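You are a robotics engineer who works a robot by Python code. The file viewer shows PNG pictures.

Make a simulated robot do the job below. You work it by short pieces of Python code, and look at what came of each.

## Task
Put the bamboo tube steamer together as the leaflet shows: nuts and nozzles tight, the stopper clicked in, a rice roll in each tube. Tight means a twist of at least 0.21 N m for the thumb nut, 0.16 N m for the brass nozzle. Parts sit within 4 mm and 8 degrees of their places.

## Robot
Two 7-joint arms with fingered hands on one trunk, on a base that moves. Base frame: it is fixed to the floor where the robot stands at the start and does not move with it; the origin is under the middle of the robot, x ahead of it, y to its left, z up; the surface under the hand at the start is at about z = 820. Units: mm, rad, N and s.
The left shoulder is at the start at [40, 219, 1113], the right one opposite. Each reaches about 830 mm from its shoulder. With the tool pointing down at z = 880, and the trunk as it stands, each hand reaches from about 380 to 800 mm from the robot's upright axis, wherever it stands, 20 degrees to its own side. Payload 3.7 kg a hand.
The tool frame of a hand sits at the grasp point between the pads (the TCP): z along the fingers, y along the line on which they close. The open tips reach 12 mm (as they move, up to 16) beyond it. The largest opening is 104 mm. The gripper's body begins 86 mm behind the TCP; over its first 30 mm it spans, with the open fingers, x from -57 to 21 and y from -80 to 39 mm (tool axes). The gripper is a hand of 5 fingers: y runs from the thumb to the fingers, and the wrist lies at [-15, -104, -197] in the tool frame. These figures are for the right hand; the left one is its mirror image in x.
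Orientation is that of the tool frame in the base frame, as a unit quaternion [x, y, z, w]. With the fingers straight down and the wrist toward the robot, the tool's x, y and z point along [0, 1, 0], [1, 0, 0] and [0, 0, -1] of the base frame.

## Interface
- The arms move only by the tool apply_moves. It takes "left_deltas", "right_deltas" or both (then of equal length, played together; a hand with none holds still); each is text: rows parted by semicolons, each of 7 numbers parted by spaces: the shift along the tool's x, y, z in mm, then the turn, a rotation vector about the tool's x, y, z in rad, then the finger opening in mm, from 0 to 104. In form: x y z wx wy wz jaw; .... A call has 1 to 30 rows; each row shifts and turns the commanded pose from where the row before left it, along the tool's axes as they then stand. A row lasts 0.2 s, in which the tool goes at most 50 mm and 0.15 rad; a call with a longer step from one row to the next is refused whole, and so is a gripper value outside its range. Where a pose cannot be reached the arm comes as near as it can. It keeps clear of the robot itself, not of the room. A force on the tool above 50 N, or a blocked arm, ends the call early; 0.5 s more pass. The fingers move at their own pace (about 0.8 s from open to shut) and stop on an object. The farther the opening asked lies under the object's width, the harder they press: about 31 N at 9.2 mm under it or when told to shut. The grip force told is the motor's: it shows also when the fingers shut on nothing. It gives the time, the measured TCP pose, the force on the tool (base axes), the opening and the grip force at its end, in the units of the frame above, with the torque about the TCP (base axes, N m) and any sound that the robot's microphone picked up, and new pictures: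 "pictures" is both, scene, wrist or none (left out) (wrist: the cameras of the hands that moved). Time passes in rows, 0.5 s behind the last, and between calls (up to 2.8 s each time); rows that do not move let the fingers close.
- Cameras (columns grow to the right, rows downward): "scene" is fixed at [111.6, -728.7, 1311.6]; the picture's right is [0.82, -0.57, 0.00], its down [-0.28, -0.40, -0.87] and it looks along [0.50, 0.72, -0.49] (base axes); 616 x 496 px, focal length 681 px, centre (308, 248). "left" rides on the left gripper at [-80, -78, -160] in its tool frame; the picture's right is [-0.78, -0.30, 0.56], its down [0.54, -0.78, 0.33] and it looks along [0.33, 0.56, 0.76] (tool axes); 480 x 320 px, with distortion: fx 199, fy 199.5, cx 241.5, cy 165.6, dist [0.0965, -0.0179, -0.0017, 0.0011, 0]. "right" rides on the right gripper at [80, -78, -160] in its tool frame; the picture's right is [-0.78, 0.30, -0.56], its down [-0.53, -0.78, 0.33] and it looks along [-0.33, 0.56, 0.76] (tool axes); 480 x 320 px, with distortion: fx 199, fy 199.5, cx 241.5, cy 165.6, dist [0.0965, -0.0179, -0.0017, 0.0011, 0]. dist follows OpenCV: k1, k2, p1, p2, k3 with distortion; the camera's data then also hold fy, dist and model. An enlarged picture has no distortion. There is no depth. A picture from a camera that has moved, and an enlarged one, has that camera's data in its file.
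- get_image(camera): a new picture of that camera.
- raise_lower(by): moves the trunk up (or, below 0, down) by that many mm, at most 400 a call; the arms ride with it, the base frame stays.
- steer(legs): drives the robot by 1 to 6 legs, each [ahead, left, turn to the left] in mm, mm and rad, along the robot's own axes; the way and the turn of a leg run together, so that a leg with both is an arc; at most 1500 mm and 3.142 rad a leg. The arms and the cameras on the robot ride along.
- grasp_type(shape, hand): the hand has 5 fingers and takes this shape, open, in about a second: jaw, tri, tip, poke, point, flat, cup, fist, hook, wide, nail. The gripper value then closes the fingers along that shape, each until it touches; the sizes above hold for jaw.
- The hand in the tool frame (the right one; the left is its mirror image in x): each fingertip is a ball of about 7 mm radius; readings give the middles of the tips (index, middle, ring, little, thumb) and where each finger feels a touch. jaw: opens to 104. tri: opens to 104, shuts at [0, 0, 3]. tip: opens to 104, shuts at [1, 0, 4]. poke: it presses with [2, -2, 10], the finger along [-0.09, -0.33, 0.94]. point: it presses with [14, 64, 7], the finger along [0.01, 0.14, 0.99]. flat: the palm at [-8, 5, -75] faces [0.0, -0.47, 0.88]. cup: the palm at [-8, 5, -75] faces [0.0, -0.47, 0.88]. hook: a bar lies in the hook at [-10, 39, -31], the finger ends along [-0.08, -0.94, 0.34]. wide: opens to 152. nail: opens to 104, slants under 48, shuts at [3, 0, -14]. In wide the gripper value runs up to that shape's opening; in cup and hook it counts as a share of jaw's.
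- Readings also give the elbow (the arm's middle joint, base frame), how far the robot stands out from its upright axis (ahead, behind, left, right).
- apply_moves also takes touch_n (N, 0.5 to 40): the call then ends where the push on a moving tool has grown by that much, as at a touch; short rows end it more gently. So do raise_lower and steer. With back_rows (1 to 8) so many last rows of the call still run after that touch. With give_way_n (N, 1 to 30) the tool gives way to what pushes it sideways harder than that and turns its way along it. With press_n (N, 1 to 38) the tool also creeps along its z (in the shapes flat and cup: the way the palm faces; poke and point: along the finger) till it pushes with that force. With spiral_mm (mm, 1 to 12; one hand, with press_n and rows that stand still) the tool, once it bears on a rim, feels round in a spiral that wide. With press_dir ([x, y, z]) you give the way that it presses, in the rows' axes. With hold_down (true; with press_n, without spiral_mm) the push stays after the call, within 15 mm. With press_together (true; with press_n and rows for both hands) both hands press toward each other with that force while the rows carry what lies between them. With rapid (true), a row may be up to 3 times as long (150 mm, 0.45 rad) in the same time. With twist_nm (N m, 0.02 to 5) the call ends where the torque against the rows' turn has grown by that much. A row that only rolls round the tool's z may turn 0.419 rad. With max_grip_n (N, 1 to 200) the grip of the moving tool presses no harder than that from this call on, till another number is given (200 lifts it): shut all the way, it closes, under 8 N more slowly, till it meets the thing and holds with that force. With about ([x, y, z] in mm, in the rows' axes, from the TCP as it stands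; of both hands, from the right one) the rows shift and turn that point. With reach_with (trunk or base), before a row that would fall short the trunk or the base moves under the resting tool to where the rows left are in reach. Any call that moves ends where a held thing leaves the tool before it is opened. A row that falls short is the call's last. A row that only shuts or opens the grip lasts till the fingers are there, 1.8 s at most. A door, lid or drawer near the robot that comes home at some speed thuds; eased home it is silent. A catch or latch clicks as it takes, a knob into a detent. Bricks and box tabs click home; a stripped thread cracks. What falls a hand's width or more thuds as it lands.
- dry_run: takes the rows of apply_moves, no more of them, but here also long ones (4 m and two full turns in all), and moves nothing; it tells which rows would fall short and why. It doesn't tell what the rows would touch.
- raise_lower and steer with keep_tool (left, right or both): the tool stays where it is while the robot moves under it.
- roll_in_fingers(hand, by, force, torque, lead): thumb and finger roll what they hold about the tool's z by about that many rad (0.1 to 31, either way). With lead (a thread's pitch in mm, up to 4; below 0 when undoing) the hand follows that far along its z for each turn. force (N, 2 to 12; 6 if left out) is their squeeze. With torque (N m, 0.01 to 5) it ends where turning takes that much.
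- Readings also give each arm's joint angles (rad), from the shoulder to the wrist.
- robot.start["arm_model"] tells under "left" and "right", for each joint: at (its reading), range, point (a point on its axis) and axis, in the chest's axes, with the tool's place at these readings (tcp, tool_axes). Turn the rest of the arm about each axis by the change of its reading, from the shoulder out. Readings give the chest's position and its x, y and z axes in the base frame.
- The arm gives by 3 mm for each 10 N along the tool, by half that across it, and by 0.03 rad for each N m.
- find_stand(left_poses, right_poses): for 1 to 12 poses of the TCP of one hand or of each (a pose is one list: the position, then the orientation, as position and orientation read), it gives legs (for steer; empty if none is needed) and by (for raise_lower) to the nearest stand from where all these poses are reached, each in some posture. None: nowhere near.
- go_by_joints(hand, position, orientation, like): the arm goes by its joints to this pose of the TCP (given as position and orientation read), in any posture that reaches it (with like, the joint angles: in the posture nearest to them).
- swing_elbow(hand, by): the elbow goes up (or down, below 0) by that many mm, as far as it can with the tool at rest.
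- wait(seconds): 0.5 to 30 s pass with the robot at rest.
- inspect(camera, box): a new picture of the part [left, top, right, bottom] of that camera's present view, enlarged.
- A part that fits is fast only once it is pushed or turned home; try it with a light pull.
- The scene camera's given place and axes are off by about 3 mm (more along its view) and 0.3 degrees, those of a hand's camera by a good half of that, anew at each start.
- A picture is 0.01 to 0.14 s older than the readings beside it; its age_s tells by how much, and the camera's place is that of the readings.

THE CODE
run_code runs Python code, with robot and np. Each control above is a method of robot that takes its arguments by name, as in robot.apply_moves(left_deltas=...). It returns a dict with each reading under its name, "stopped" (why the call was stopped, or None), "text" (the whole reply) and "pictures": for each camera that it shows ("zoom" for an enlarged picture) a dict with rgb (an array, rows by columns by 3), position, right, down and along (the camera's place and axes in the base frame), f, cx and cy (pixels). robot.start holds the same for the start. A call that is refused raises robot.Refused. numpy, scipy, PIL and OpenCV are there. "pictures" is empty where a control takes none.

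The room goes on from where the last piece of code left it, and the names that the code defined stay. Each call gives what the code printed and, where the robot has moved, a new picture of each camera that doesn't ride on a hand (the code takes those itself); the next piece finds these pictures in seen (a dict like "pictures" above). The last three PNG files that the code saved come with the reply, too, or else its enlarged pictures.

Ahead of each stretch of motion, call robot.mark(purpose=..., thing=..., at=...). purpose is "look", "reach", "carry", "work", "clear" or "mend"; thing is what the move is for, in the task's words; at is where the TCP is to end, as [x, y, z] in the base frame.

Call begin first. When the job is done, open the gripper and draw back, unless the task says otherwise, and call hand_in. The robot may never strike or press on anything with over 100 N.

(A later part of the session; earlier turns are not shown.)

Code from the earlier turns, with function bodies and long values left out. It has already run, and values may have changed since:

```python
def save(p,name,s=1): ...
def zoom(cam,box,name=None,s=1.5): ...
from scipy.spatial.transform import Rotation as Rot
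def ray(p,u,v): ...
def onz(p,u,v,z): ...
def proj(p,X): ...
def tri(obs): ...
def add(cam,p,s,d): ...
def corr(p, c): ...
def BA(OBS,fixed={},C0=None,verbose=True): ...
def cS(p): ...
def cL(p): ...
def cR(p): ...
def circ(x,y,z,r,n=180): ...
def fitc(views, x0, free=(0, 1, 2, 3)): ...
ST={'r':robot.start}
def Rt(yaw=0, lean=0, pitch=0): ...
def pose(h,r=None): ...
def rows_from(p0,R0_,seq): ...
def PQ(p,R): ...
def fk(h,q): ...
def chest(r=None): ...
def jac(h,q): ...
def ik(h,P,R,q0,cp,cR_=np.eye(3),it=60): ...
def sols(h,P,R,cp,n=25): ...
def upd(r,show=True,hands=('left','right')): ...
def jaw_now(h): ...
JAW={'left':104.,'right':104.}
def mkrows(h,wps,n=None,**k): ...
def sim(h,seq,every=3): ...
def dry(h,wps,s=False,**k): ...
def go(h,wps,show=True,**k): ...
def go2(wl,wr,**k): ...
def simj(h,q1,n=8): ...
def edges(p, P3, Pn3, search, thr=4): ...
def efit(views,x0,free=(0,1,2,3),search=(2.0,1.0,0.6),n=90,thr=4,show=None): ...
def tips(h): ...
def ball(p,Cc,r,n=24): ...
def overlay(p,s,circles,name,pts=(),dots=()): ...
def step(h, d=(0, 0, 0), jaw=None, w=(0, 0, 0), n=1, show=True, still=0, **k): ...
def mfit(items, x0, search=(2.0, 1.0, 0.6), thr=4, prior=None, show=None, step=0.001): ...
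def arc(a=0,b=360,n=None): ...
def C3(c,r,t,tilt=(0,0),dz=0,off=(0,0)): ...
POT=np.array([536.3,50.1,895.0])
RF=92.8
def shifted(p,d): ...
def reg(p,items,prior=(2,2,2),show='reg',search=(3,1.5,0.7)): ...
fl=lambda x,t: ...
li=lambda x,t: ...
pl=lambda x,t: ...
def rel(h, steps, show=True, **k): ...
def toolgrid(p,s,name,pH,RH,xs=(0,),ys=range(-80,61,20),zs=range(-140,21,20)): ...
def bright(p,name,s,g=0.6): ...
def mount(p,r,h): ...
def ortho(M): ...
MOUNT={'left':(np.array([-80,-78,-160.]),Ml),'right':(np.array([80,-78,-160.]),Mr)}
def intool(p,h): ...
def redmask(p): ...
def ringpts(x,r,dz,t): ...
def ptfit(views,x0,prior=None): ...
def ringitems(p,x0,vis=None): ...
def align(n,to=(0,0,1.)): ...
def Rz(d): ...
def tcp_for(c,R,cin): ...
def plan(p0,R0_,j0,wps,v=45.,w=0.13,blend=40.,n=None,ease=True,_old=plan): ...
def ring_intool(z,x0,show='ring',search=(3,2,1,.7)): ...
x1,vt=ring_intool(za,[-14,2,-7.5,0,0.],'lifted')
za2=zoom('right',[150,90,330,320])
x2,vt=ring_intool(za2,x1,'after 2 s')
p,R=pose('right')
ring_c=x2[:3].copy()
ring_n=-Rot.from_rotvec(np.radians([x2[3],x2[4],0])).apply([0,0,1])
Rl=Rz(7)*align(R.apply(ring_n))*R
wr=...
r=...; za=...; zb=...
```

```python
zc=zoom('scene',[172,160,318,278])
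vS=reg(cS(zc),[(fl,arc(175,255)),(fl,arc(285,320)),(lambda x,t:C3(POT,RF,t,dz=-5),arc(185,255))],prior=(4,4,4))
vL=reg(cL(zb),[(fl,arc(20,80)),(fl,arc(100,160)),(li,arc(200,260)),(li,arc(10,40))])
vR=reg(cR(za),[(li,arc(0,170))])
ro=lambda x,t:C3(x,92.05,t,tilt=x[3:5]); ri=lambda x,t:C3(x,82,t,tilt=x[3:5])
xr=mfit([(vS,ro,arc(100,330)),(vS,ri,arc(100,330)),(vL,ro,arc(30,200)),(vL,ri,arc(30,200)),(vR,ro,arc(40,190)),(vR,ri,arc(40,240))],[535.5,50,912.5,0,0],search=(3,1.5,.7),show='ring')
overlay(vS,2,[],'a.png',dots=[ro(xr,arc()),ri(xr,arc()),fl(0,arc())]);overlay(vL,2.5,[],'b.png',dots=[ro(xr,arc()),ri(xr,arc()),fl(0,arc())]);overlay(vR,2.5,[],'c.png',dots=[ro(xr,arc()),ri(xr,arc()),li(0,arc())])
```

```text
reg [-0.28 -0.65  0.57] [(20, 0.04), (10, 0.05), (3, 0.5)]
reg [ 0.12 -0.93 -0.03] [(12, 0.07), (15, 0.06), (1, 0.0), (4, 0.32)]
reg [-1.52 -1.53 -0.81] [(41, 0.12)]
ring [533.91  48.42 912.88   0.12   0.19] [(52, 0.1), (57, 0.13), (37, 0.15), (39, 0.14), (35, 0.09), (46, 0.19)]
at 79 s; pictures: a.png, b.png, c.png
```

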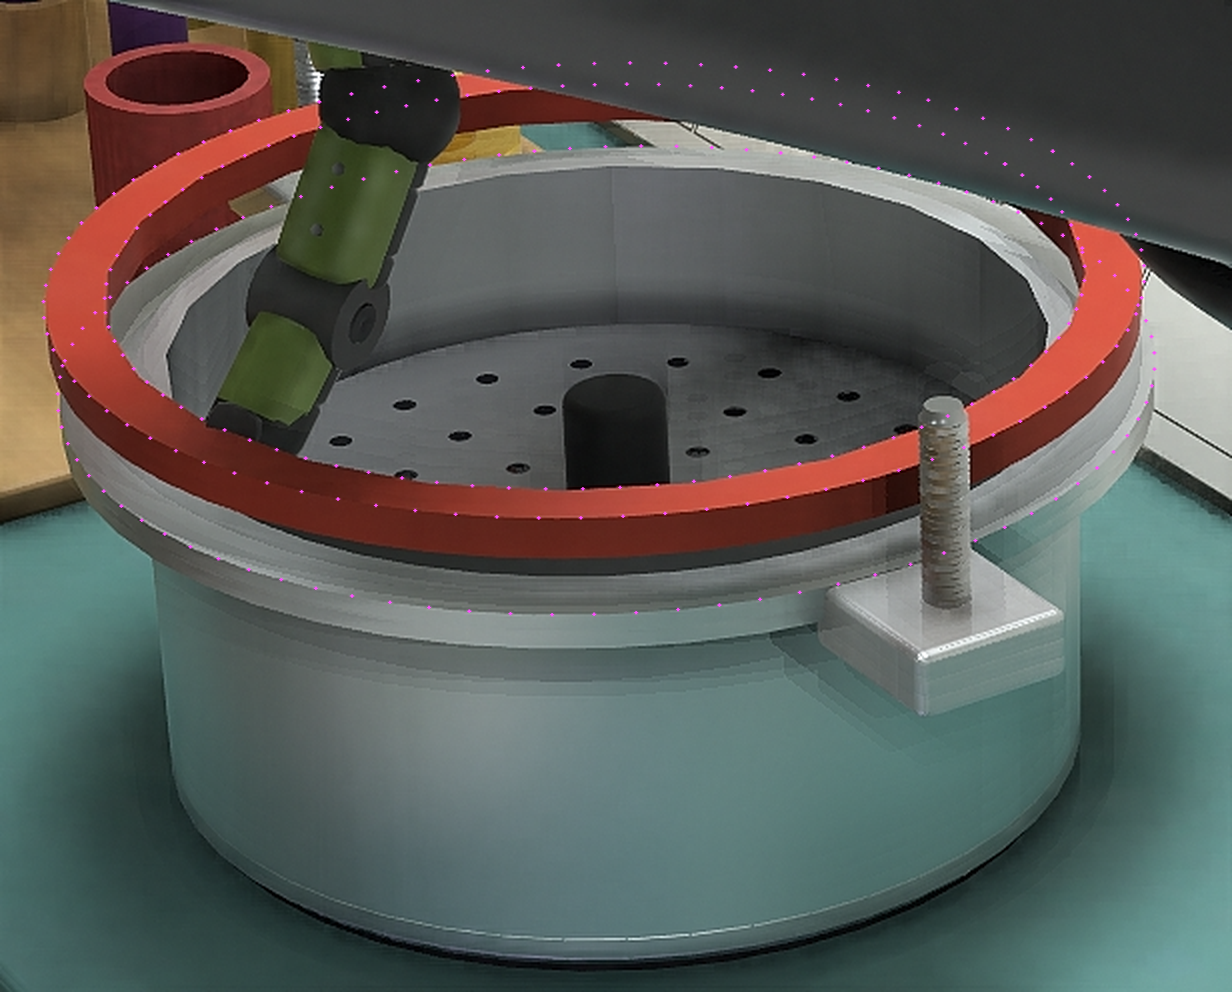

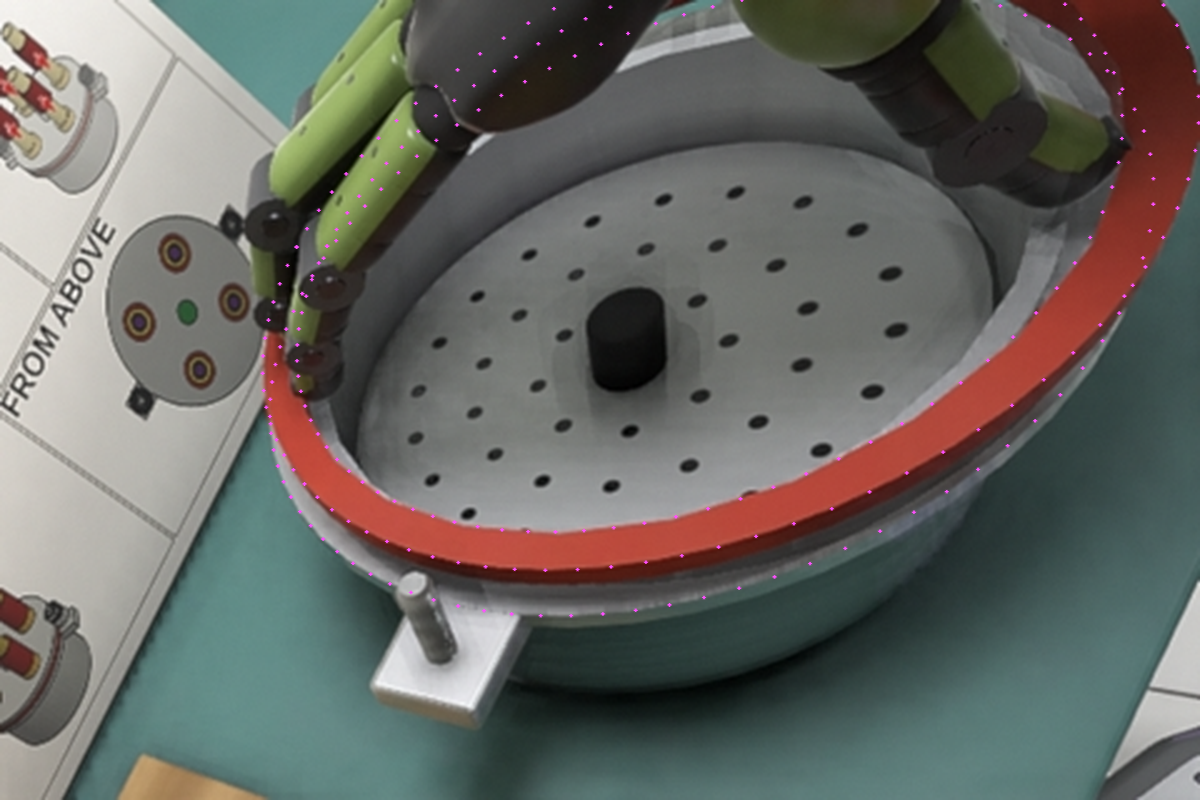

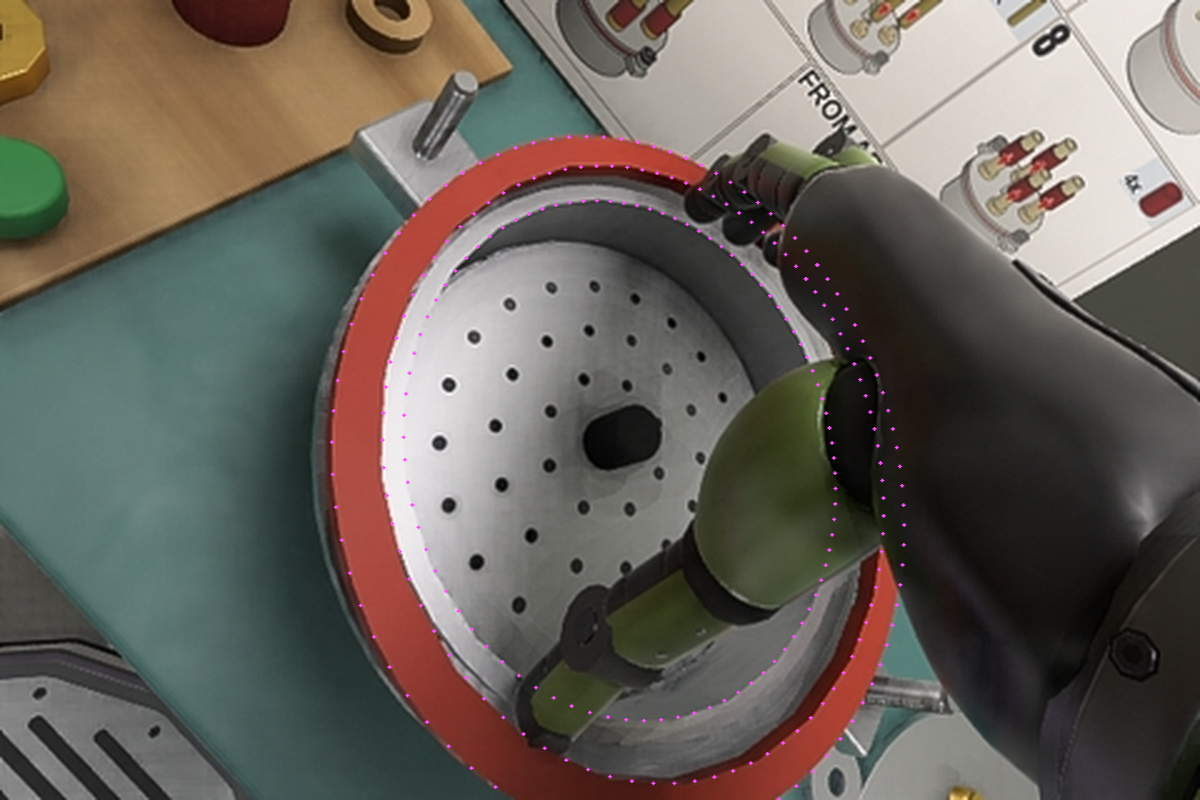

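```python
r=rel('right',[((3.2,2.0,-1),None,142)]+[((0,0,-1.5),None,142)]*5,touch_n=1.5); print(r['right_fingertips'])
def ringcheck(x0):
    global za,zb,zc,vS,vL,vR
    za=zoom('right',[130,80,330,320]); zb=zoom('left',[270,0,480,160]); zc=zoom('scene',[172,160,318,278])
    vS=shifted(cS(zc),[-0.28,-0.65,0.57]); vL=reg(cL(zb),[(fl,arc(100,160)),(lambda x,t:C3(POT,74.4,t,dz=4),arc(200,260))],prior=(1,1,1))
    x=mfit([(vS,ro,arc(100,330)),(vS,ri,arc(100,330)),(vL,ro,arc(30,200)),(vL,ri,arc(30,200))],x0,search=(3,1.5,.7),show='ring')
    overlay(vS,2,[],'a.png',dots=[ro(x,arc()),ri(x,arc())]); overlay(vL,2.5,[],'b.png',dots=[ro(x,arc()),ri(x,arc())]); save(za,'c.png',2.5)
    return x
xr=ringcheck([536.3,50,908.5,0,0]); x2,vt=ring_intool(za,x2,'in tool')
```

```text
STOPPED: stopped in row 4 (right hand): the held thing left the tool; the commanded pose is now the measured one
right p [532.9  63.3 901.5] yaw 21.9 z [-0.    0.02 -1.  ] F [-1.0, 0.1, -0.2] T [0.01, -0.01, 0.01] w 142.1 g 0.0 elb [470.9, -291.6, 1084.7] q [1.159, 0.197, -1.571, 1.951, -2.611, 1.484, -1.777]
  * right joints allow a turn about the tool's z of : [5.061, -1.047]
  * stopped in row 4 (right hand) : the held thing left the tool; the commanded pose is now the measured one
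  t 80.2 chest [143.6, -22.9, 1212.7]
[[6.1, 76.5, -9.6], [-11.4, 77.3, -10.0], [-28.4, 78.4, -13.0], [-43.5, 71.7, -30.7], [0.8, -79.0, -10.3]]
reg [-1.51  2.84  4.55] [(15, 0.03), (2, 0.02)]
ring [536.78  49.24 908.53  -0.09  -0.55] [(20, 0.18), (15, 0.1), (6, 0.46), (22, 0.28)]
in tool [-13.57   2.12  -5.2   -6.24  -5.54] [(7, 0.2), (31, 0.1)]
at 80 s; pictures: scene, a.png, b.png, c.png
```

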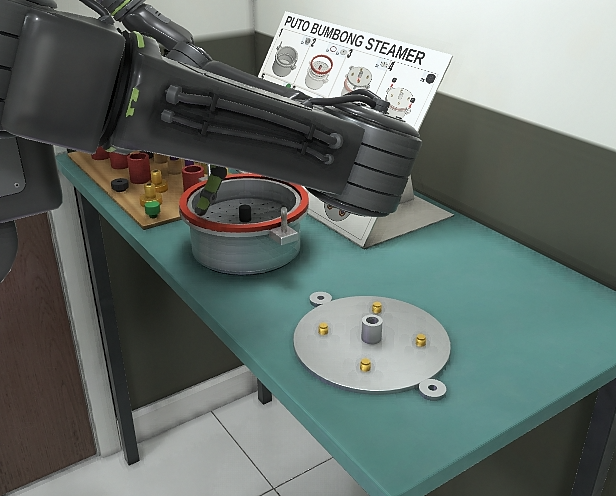

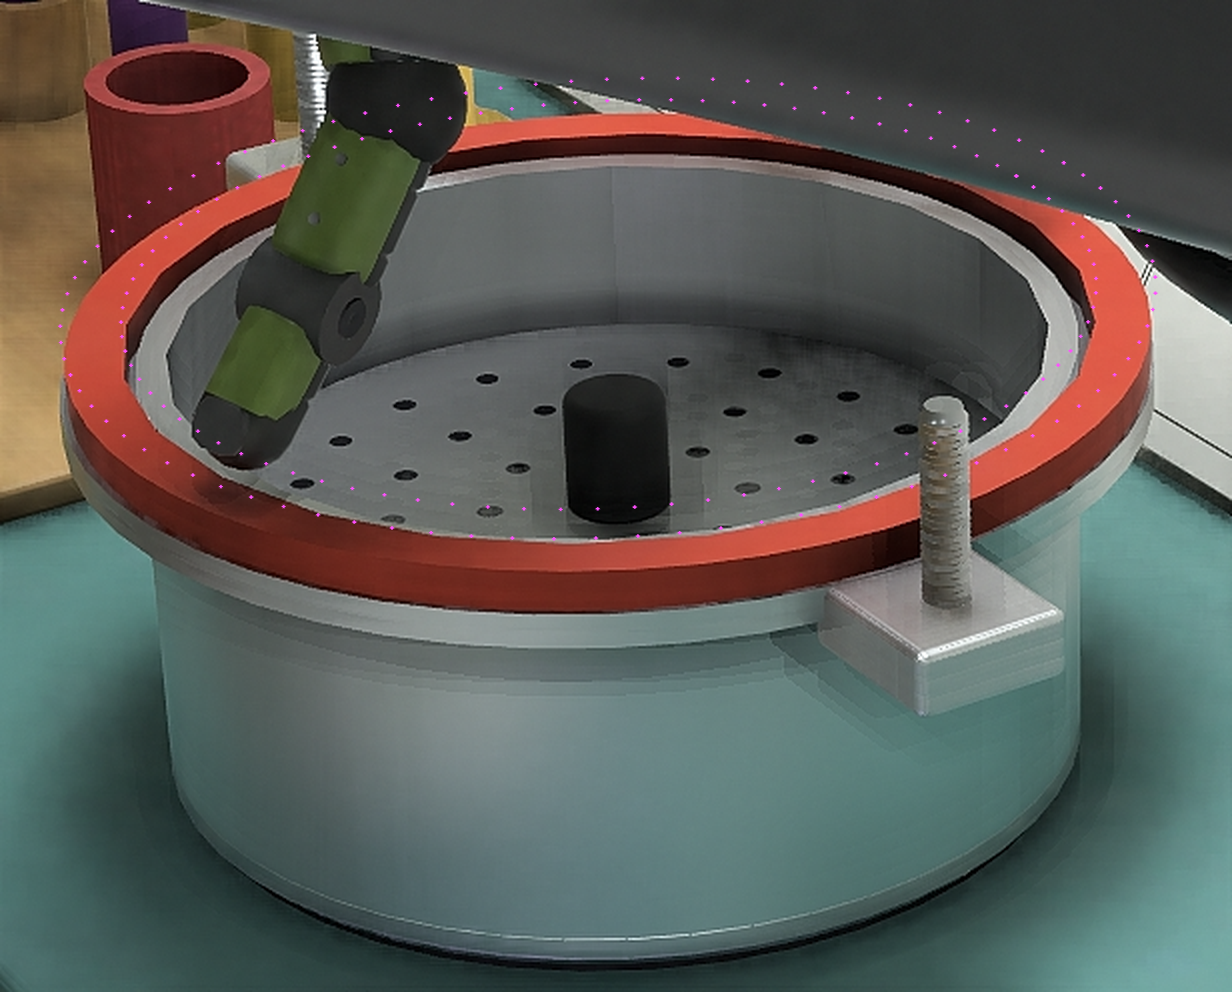

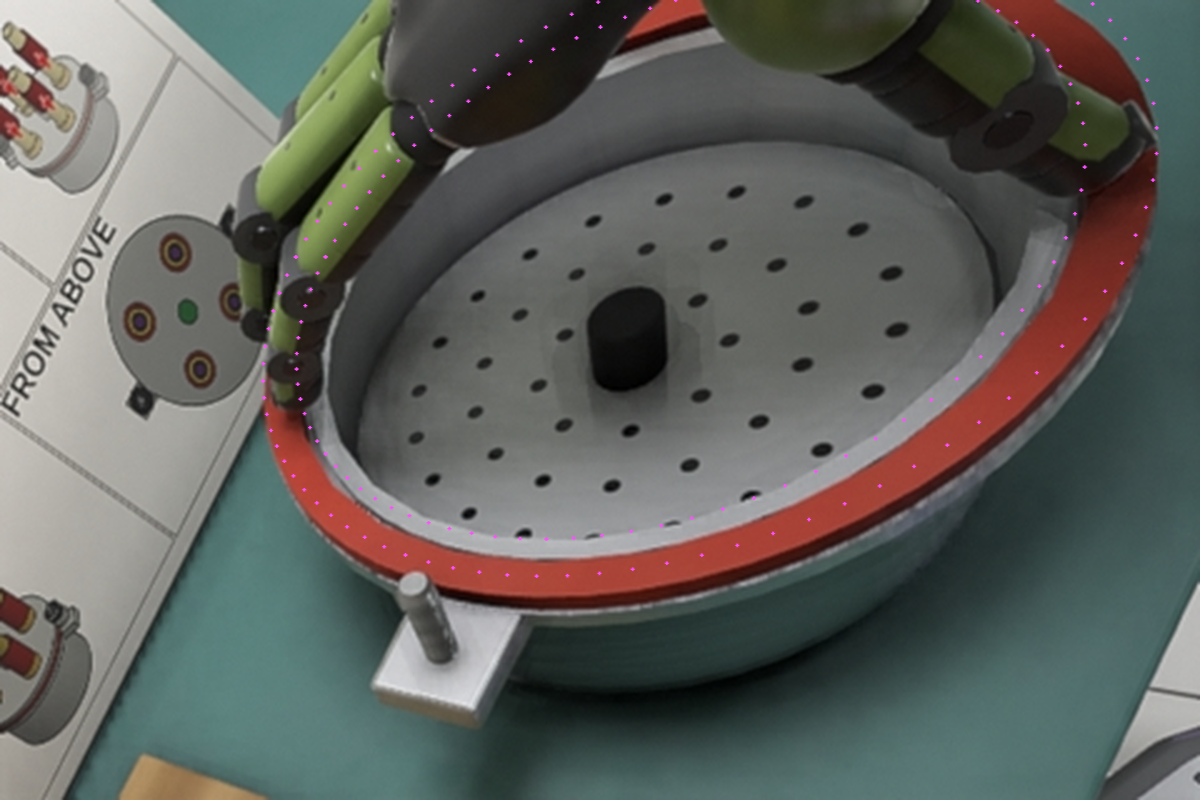

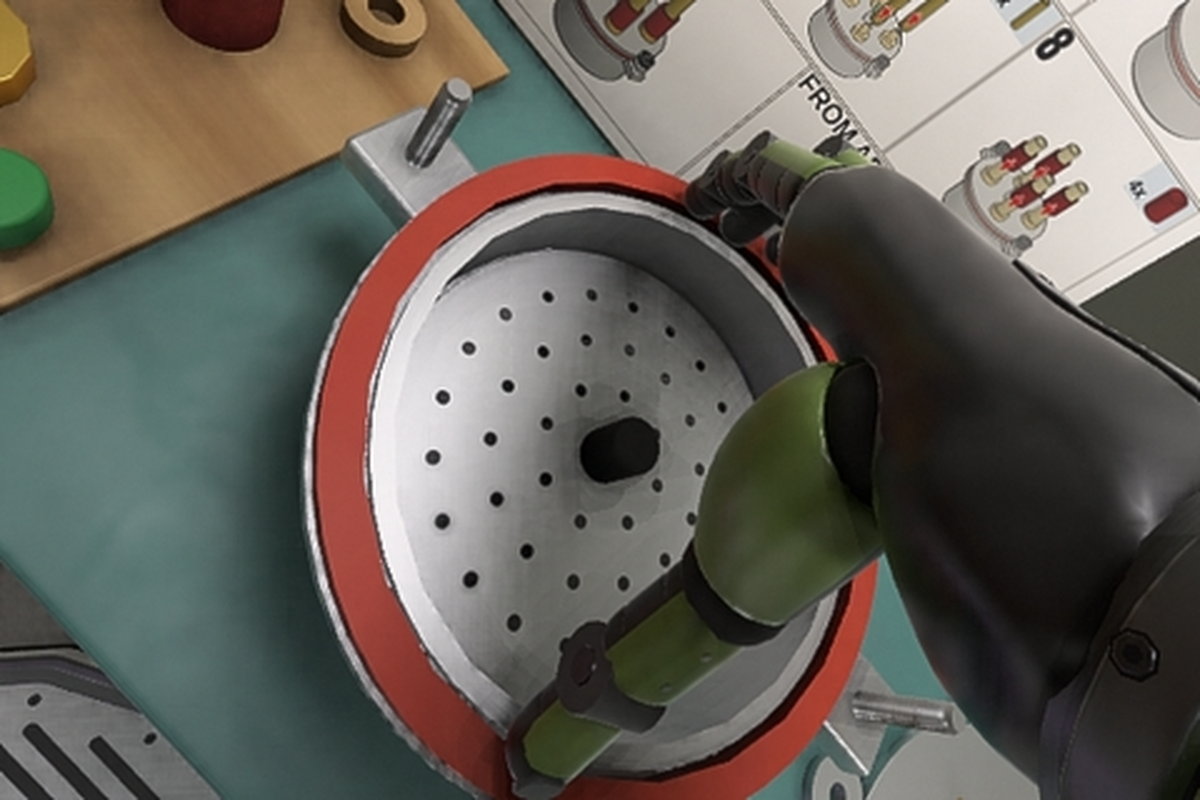

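```python
vL=shifted(cL(zb),[0.12,-0.93,0]); vR=reg(cR(za),[(li,arc(0,170))])
xr=mfit([(vS,ro,arc(60,340)),(vS,ri,arc(60,340)),(vL,ro,arc(30,200)),(vL,ri,arc(30,200)),(vR,ro,arc(40,190)),(vR,ri,arc(40,190))],[537,50.2,901,0,0],search=(2,1.2,.7),show='ring')
overlay(vS,2,[],'a.png',dots=[ro(xr,arc()),ri(xr,arc())])
# lid, from the scene camera
zS_lid=zoom('scene',[285,275,460,416]); P=shifted(cS(zS_lid),[-0.28,-0.65,0.57])
e1=efit([(P,(-30,200))],[544.6,-128.1,826.4,14.4],free=(0,1,3),search=(1.5,.7,.5),show='ear1'); h1=efit([P],[*e1[:3],4.9],free=(0,1,3),search=(1,.5),show='hole1')
e2=efit([(P,(150,380))],[541.4,-339,826.4,14.4],free=(0,1,3),search=(1.5,.7,.5),show='ear2'); h2=efit([P],[*e2[:3],4.9],free=(0,1,3),search=(1,.5),show='hole2')
LID=(h1[:2]+h2[:2])/2; print(LID,np.linalg.norm(h1[:2]-h2[:2]),np.degrees(np.arctan2(h1[0]-h2[0],h1[1]-h2[1])))
def zat(p,u,v,xy):
    o,d=ray(p,u,v); t=(np.array(xy)-o[:2])@d[:2]/(d[:2]@d[:2]); return o+t*d
c=zat(P,615/2,319/2,LID); print('tube top',c)
tb=efit([P],[*LID,c[2],12],free=(0,1,3),search=(1.5,.7),show='tube out'); ti=efit([P],[*LID,c[2],7.3],free=(0,1,3),search=(1,.5),show='tube in')
for uv in [(649,203),(270,353),(959,432),(567,605)]:
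    print([ (onz(P,uv[0]/2,uv[1]/2,z)[:2]-LID).round(1) for z in (836,837,838)])
overlay(P,2,[e1,e2,h1,h2,tb,ti,[*LID,826.4,92.6],[*LID,820.4,92.6],[*LID,826.4,12]],'b.png')
```

```text
reg [-1.11 -2.96  0.06] [(42, 0.13)]
ring [536.86  49.87 902.04  -0.18  -0.09] [(59, 0.1), (59, 0.14), (40, 0.08), (34, 0.23), (27, 0.12), (23, 0.28)]
ear1 [ 544.58 -128.29  826.4    14.43] n [57] med 0.02 in 1.00
hole1 [ 544.58 -128.28  826.4     4.79] n [90] med 0.02 in 1.00
ear2 [ 541.6  -339.36  826.4    14.44] n [57] med 0.02 in 1.00
hole2 [ 541.62 -339.38  826.4     4.8 ] n [90] med 0.02 in 1.00
[ 543.1  -233.83] 211.12369416297318 0.8018877296300052
tube top [ 543.07 -233.81  852.48]
tube out [ 543.12 -233.73  852.48   11.91] n [90] med 0.03 in 1.00
tube in [ 543.11 -233.74  852.48    7.37] n [90] med 0.03 in 1.00
[array([43.2, 42.2]), array([42.2, 41.1]), array([41.2, 40. ])]
[array([-39.2,  43.2]), array([-40.1,  42.1]), array([-40.9,  40.9])]
[array([ 42. , -39.7]), array([ 41. , -40.6]), array([ 40. , -41.6])]
[array([-40.2, -38.5]), array([-41.1, -39.5]), array([-41.9, -40.5])]
at 80 s; pictures: a.png, b.png
```

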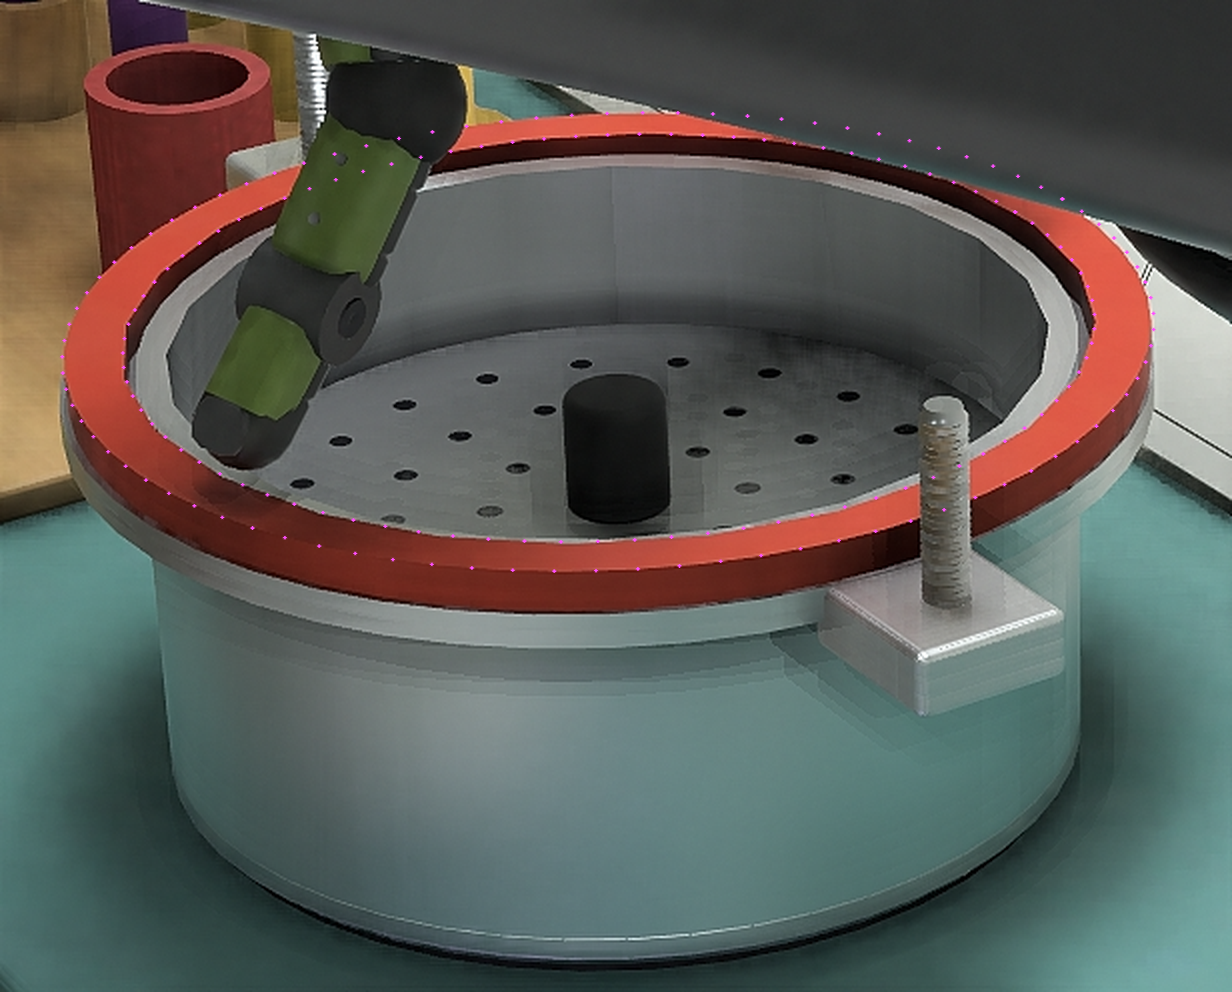

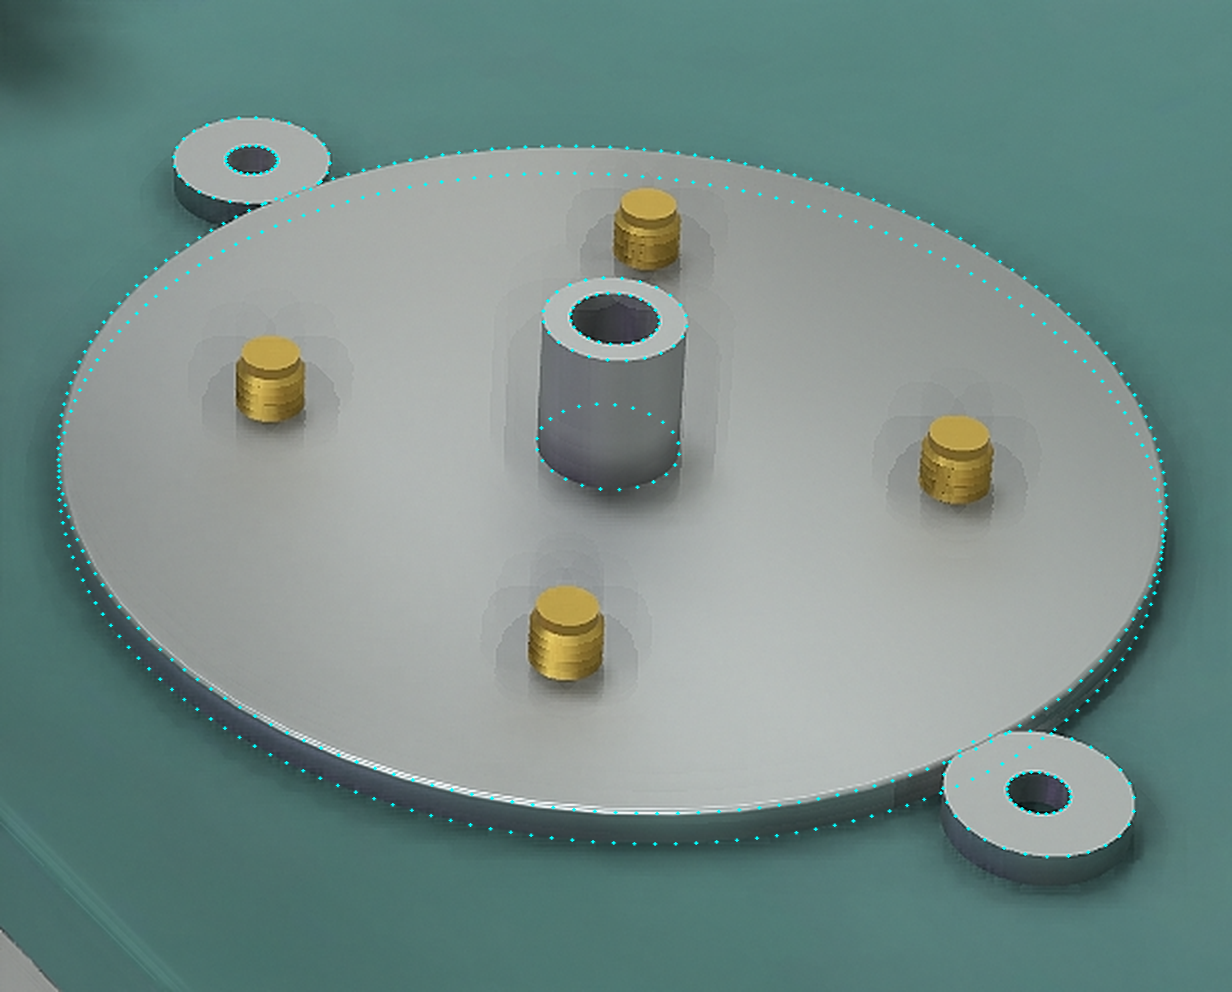

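```python
robot.mark(purpose='reach',thing='lid',at=[543.1,-233.8,846])
p,R=pose('right')
wr=[([p[0],p[1]-5,955],Rt(21),130,35),([543,-215,950],Rt(18),104,50),([543.1,-233.8,895],Rt(18),104)]
r=dry('right',wr,s=True)
if 'every row' in r['text']:
    r=go('right',wr)
    r=upd(robot.grasp_type(shape='tri',hand='right'),hands=('right',)); JAW['right']=104.; print(r['right_fingertips'])
    za=zoom('right',[60,60,330,320],'a.png',2.5)
```

```text
10 rows: every row is in reach
   0 [533.  62. 919.] e0.0 elb [ 474. -284. 1095.] [ 1.18  0.19 -1.55  1.96 -2.58  1.52 -1.78]
   3 [537. -41. 953.] e0.0 elb [ 453. -382. 1119.] [ 1.23  0.51 -1.46  2.21 -2.47  1.52 -1.85]
   6 [ 541. -173.  950.] e0.0 elb [ 359. -500. 1147.] [ 1.2   1.   -1.43  2.35 -2.4   1.26 -2.05]
   9 [ 543. -234.  895.] e0.0 elb [ 305. -530. 1148.] [ 1.07  1.18 -1.48  2.27 -2.5   1.   -2.14]
right p [ 542.1 -232.5  896.3] yaw 18.1 z [ 0.  0. -1.] F [-0.6, 0.2, -0.2] T [-0.01, 0.0, 0.01] w 101.2 g 0.1 elb [301.5, -531.0, 1148.6] q [1.075, 1.189, -1.477, 2.283, -2.491, 1.002, -2.143]
  * right joints allow a turn about the tool's z of : [5.585, -0.524]
  t 83.3 chest [143.3, -24.7, 1210.3]
right p [ 542.2 -232.6  896.3] yaw 18.1 z [ 0.  0. -1.] F [0.2, -0.2, -0.1] T [-0.05, -0.02, 0.03] w 101.3 g 0.1 elb [301.5, -531.0, 1148.6] q [1.075, 1.189, -1.477, 2.283, -2.491, 1.002, -2.143]
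  t 84.2 chest [143.3, -24.7, 1210.3]
[[8.9, 58.7, 3.4], [-8.3, 59.5, 3.1], [-25.0, -7.0, -53.1], [-37.4, -8.7, -56.1], [-0.2, -60.4, 2.4]]
at 84 s; pictures: scene, a.png
```

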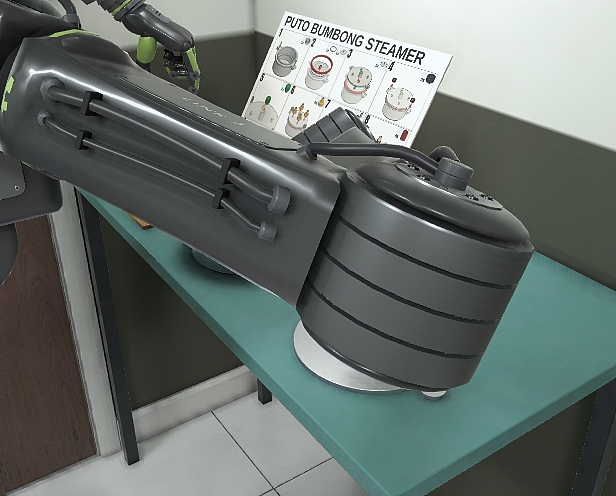

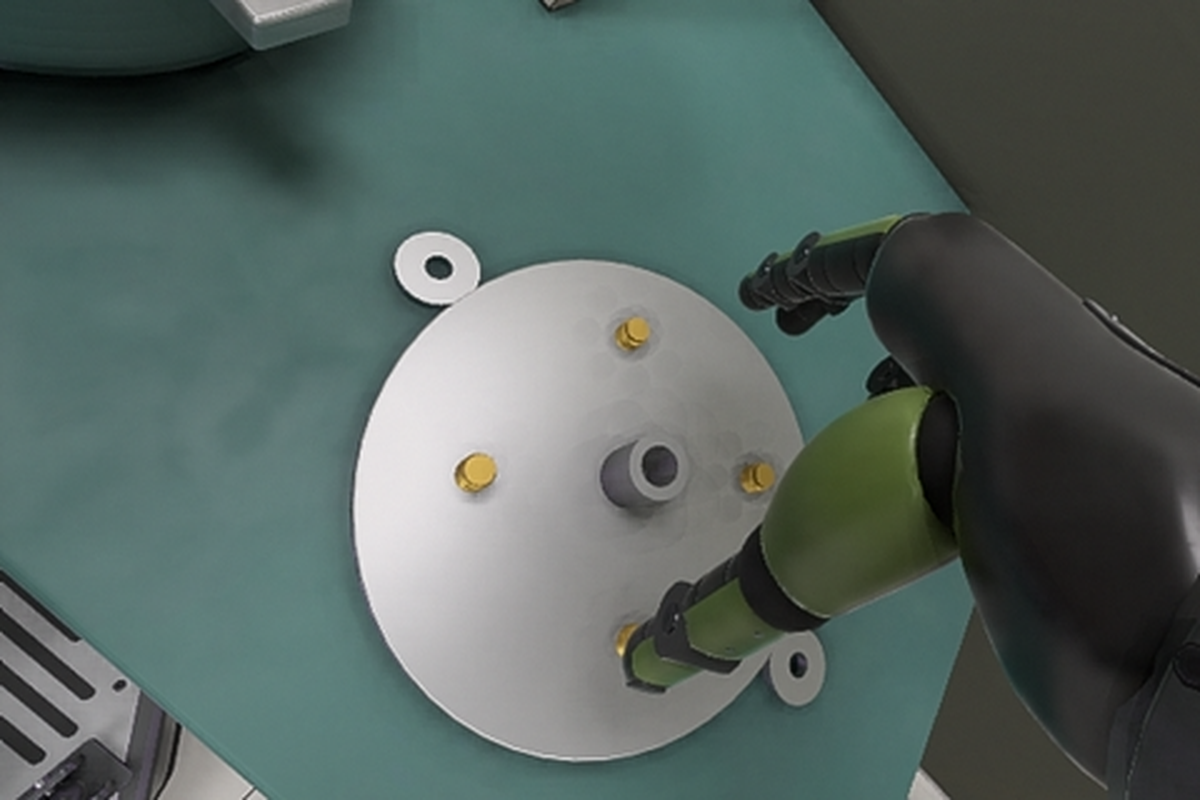

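```python
def lidpts(x,r,dz,t,off=(0,0)):
    # x: centre of top face (3), tilt (2), yaw (deg); body frame: ears on +-y
    P=np.stack([off[0]+r*np.cos(t),off[1]+r*np.sin(t),np.full(len(t),float(dz))],1)
    return (Rot.from_rotvec(np.radians([x[3],x[4],0]))*Rz(x[5])).apply(P)+x[:3]
EA=105.6
def LP(r,dz,off=(0,0)): return lambda x,t:lidpts(x,r,dz,t,off)
v=cR(za)
it=[(v,LP(14.43,0,(0,EA)),arc(-20,200)),(v,LP(4.8,0,(0,EA)),arc(0,360,30)),(v,LP(4.8,0,(0,-EA)),arc(0,360,30)),(v,LP(11.9,26.1),arc(0,360,40)),(v,LP(7.37,26.1),arc(0,360,40))]
xl=mfit(it,[543.1,-233.8,826.4,0,0,-0.8],search=(3,1.5,.7),prior=[5,5,5,.2,.2,1],show='lid by hand cam')
print('cam-vs-tcp',mount(za,ST['r'],'right')[0])
p,R=pose('right'); vt=cR(intool(za,'right'))
Mc=np.stack([za['right'],za['down'],za['along']],1)@MOUNT['right'][1]; pc=za['position']-Mc@MOUNT['right'][0]; print('tcp by picture',pc,'reading',p)
```

```text
lid by hand cam [ 543.61 -231.69  827.02    0.04   -0.02   -0.92] [(55, 0.03), (30, 0.18), (30, 0.16), (35, 0.13), (40, 0.11)]
cam-vs-tcp [  79.32  -78.68 -161.3 ]
tcp by picture [ 541.92 -233.24  897.63] reading [ 542.2 -232.6  896.3]
at 84 s; pictures: none, as the robot has not moved
```

```python
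r=rel('right',[((0.5,0.4,-6),None,60),((0.5,0.4,-12),None,42),((0.5,0.4,-14),None,42),((0,0,-11),None,42),((0,0,-7),None,42),((0,0,-3),None,42)]); print(r['right_fingertips'])
za=zoom('right',[170,140,300,260],'a.png',2.5)
vt=cR(intool(za,'right')); ft=np.array(r['right_fingertips'])
x=efit([vt],[0,0,-9,11.9],free=(0,1,2),search=(3,1.5,.7),show='tube in tool'); 
overlay(vt,2.5,[x],'a.png',dots=[ball(vt,ft[i],7) for i in (0,1,4)])
```

```text
right p [ 545.  -231.9  843.8] yaw 18.1 z [ 0.  0. -1.] F [0.0, 0.5, -0.5] T [0.0, 0.01, 0.0] w 43.1 g 0.1 elb [308.6, -524.1, 1123.3] q [0.958, 1.133, -1.515, 2.182, -2.651, 0.915, -2.091]
  * right joints allow a turn about the tool's z of : [5.585, -0.524]
  t 85.9 chest [143.4, -24.7, 1210.3]
[[8.2, 27.1, 3.6], [-8.9, 27.0, 3.6], [-24.7, -7.3, -55.8], [-35.8, -8.7, -62.3], [-0.3, -31.0, 3.0]]
tube in tool [ 0.9  -0.11 -8.86 11.9 ] n [84] med 0.03 in 0.93
at 86 s; pictures: scene, a.png
```

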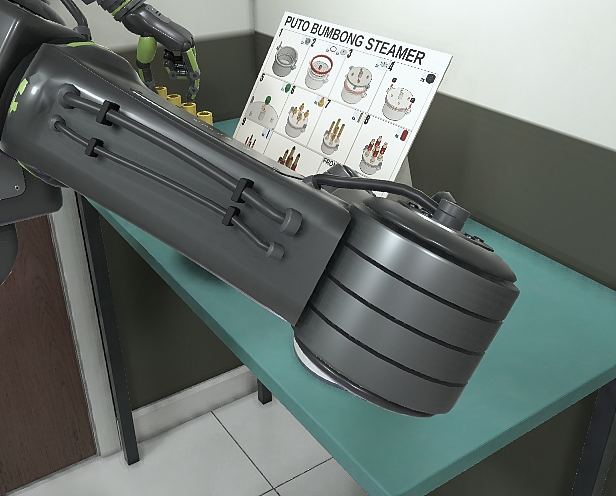

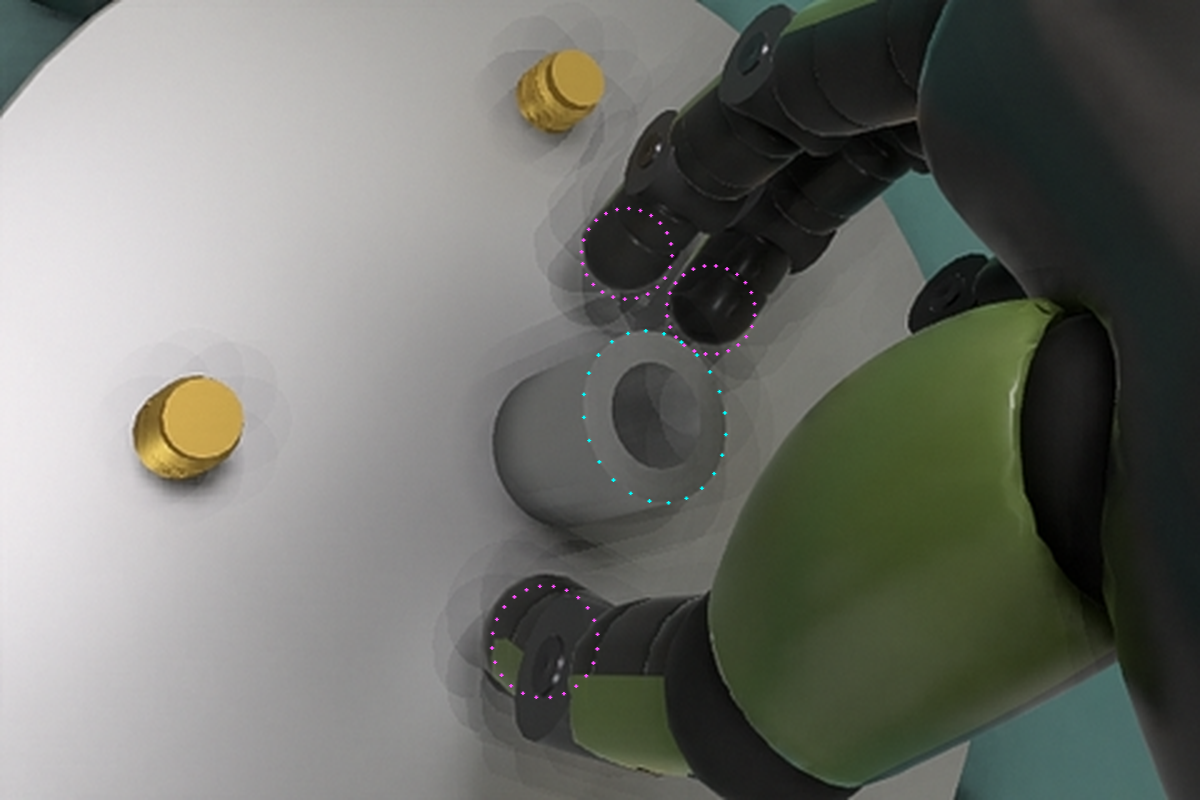

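```python
r=step('right',jaw=0,still=2,max_grip_n=26); print(r['right_fingertips'])
def lid_intool(x0,show='lid in tool',search=(3,1.5,.7)):
    z=zoom('right',[70,90,330,320]); vt=cR(intool(z,'right'))
    # tool frame has z down: use the mirrored body (z -> -z), symmetric anyway
    it=[(vt,LP(14.43,0,(0,EA)),arc(-20,200)),(vt,LP(4.8,0,(0,EA)),arc(0,360,30)),(vt,LP(11.9,-26.1),arc(0,360,40)),(vt,LP(7.37,-26.1),arc(0,360,40))]+[(vt,LP(4.6,-11.2,o),arc(0,360,20)) for o in ((41,41),(-41,41))]
    x=mfit(it,x0,search=search,show=show,prior=[5,5,5,3,3,3])
    overlay(vt,2.5,[],'a.png',dots=[f(x,t) for _,f,t in it]+[LP(92.6,0)(x,arc()),LP(4.8,0,(0,-EA))(x,arc(0,360,20))]); return x
xt=lid_intool([0.9,-0.5,17.2,0,0,-71.2])
```

```text
right p [ 544.  -232.9  844. ] yaw 18.0 z [ 0. -0. -1.] F [0.0, -1.3, 0.5] T [0.02, -0.01, -0.06] w 12.2 g 20.0 elb [306.2, -523.2, 1126.8] q [0.958, 1.134, -1.515, 2.183, -2.651, 0.915, -2.091]
  * left_mean force : [-0.27, -0.17, -0.03]
  * right_mean force : [0.11, -0.12, -0.02]
  * right_touch : [[8.2, 9.3, 5.1], [-6.0, 8.9, 5.1], None, None, [1.3, -11.9, 3.0]]
  * right joints allow a turn about the tool's z of : [5.585, -0.524]
  t 87.8 chest [143.3, -24.8, 1210.3]
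[[10.6, 13.6, 4.4], [-9.3, 11.6, 3.7], [-25.5, -8.1, -61.6], [-36.3, -8.2, -66.6], [-1.5, -17.0, 3.6]]
lid in tool [  0.74   0.06  17.88   0.21  -0.01 -70.92] [(55, 0.05), (30, 0.11), (37, 0.07), (40, 0.05), (16, 0.22), (20, 0.12)]
at 88 s; pictures: scene, a.png
```

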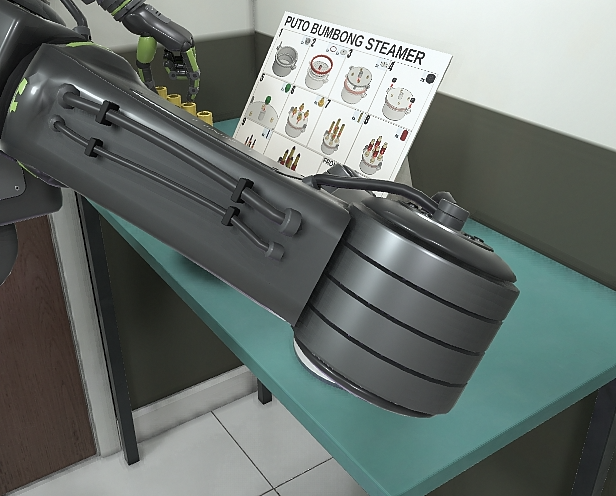

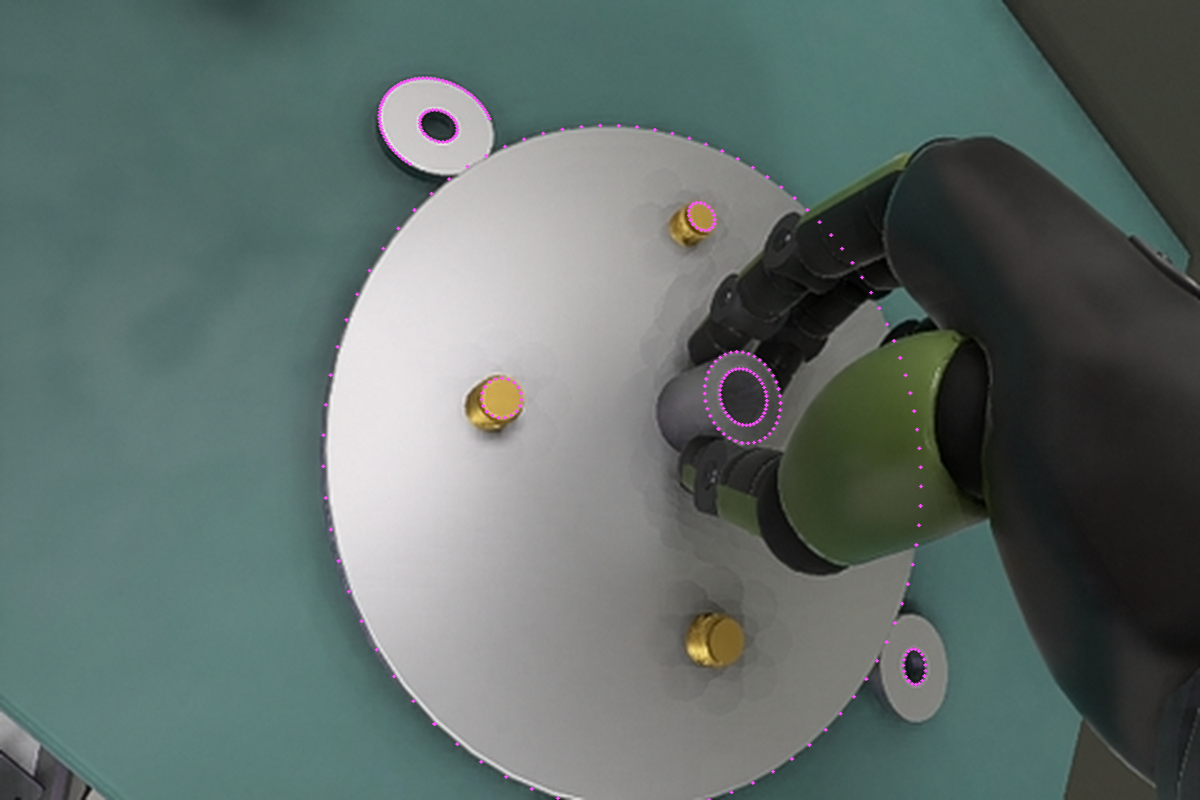

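```python
def lid_intool(x0,show='lid in tool',search=(3,1.5,.7)):
    z=zoom('right',[70,90,330,320]); vt=cR(intool(z,'right'))
    it=[(vt,LP(14.43,0,(0,EA)),arc(-20,200)),(vt,LP(4.8,0,(0,EA)),arc(0,360,30)),(vt,LP(4.8,0,(0,-EA)),arc(0,360,30)),(vt,LP(11.9,-26.1),arc(0,360,40)),(vt,LP(7.37,-26.1),arc(0,360,40))]+[(vt,LP(4.6,-11.2,o),arc(0,360,20)) for o in ((41,41),(-41,41),(41,-41))]
    x=mfit(it,x0,search=search,show=show,prior=[5,5,5,3,3,3])
    overlay(vt,2.5,[],'a.png',dots=[f(x,t) for _,f,t in it]+[LP(92.6,0)(x,arc())]); return x
xt0=lid_intool(xt)
robot.mark(purpose='carry',thing='lid',at=[536.3,50.1,927])
r=rel('right',[((0,0,5),),((0,0,10),),((0,0,10),),((0,0,5),),((0,0,0),),((0,0,0),)]); print(r['right_fingertips'])
xt=lid_intool(xt0)
```

```text
lid in tool [  0.72   0.1   17.83   0.14  -0.07 -70.95] [(55, 0.05), (30, 0.12), (30, 0.1), (37, 0.07), (40, 0.04), (17, 0.22), (20, 0.11), (17, 0.3)]
STOPPED: stopped in row 6 (right hand): the held thing left the tool; the commanded pose is now the measured one
right p [ 545.5 -230.4  877.3] yaw 18.0 z [ 0.  0. -1.] F [1.0, 0.7, 0.4] T [0.02, 0.02, -0.01] w 0.3 g 19.8 elb [305.0, -529.9, 1136.9] q [1.023, 1.161, -1.482, 2.241, -2.55, 0.974, -2.129]
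  * left_mean force : [-0.29, 0.23, 0.25]
  * right_mean force : [0.45, -0.37, -0.5]
  * right joints allow a turn about the tool's z of : [5.585, -0.524]
  * stopped in row 6 (right hand) : the held thing left the tool; the commanded pose is now the measured one
  t 89.6 chest [143.5, -24.7, 1210.3]
[[8.8, 5.3, 5.0], [-9.1, 3.7, 3.6], [-25.2, -7.1, -55.8], [-36.2, -7.4, -61.9], [0.4, 1.7, 1.1]]
lid in tool [  1.37  -4.74  10.48   3.32  -3.46 -73.05] [(17, 0.22), (22, 0.38), (1, 0.02)]
at 90 s; pictures: scene, a.png
```

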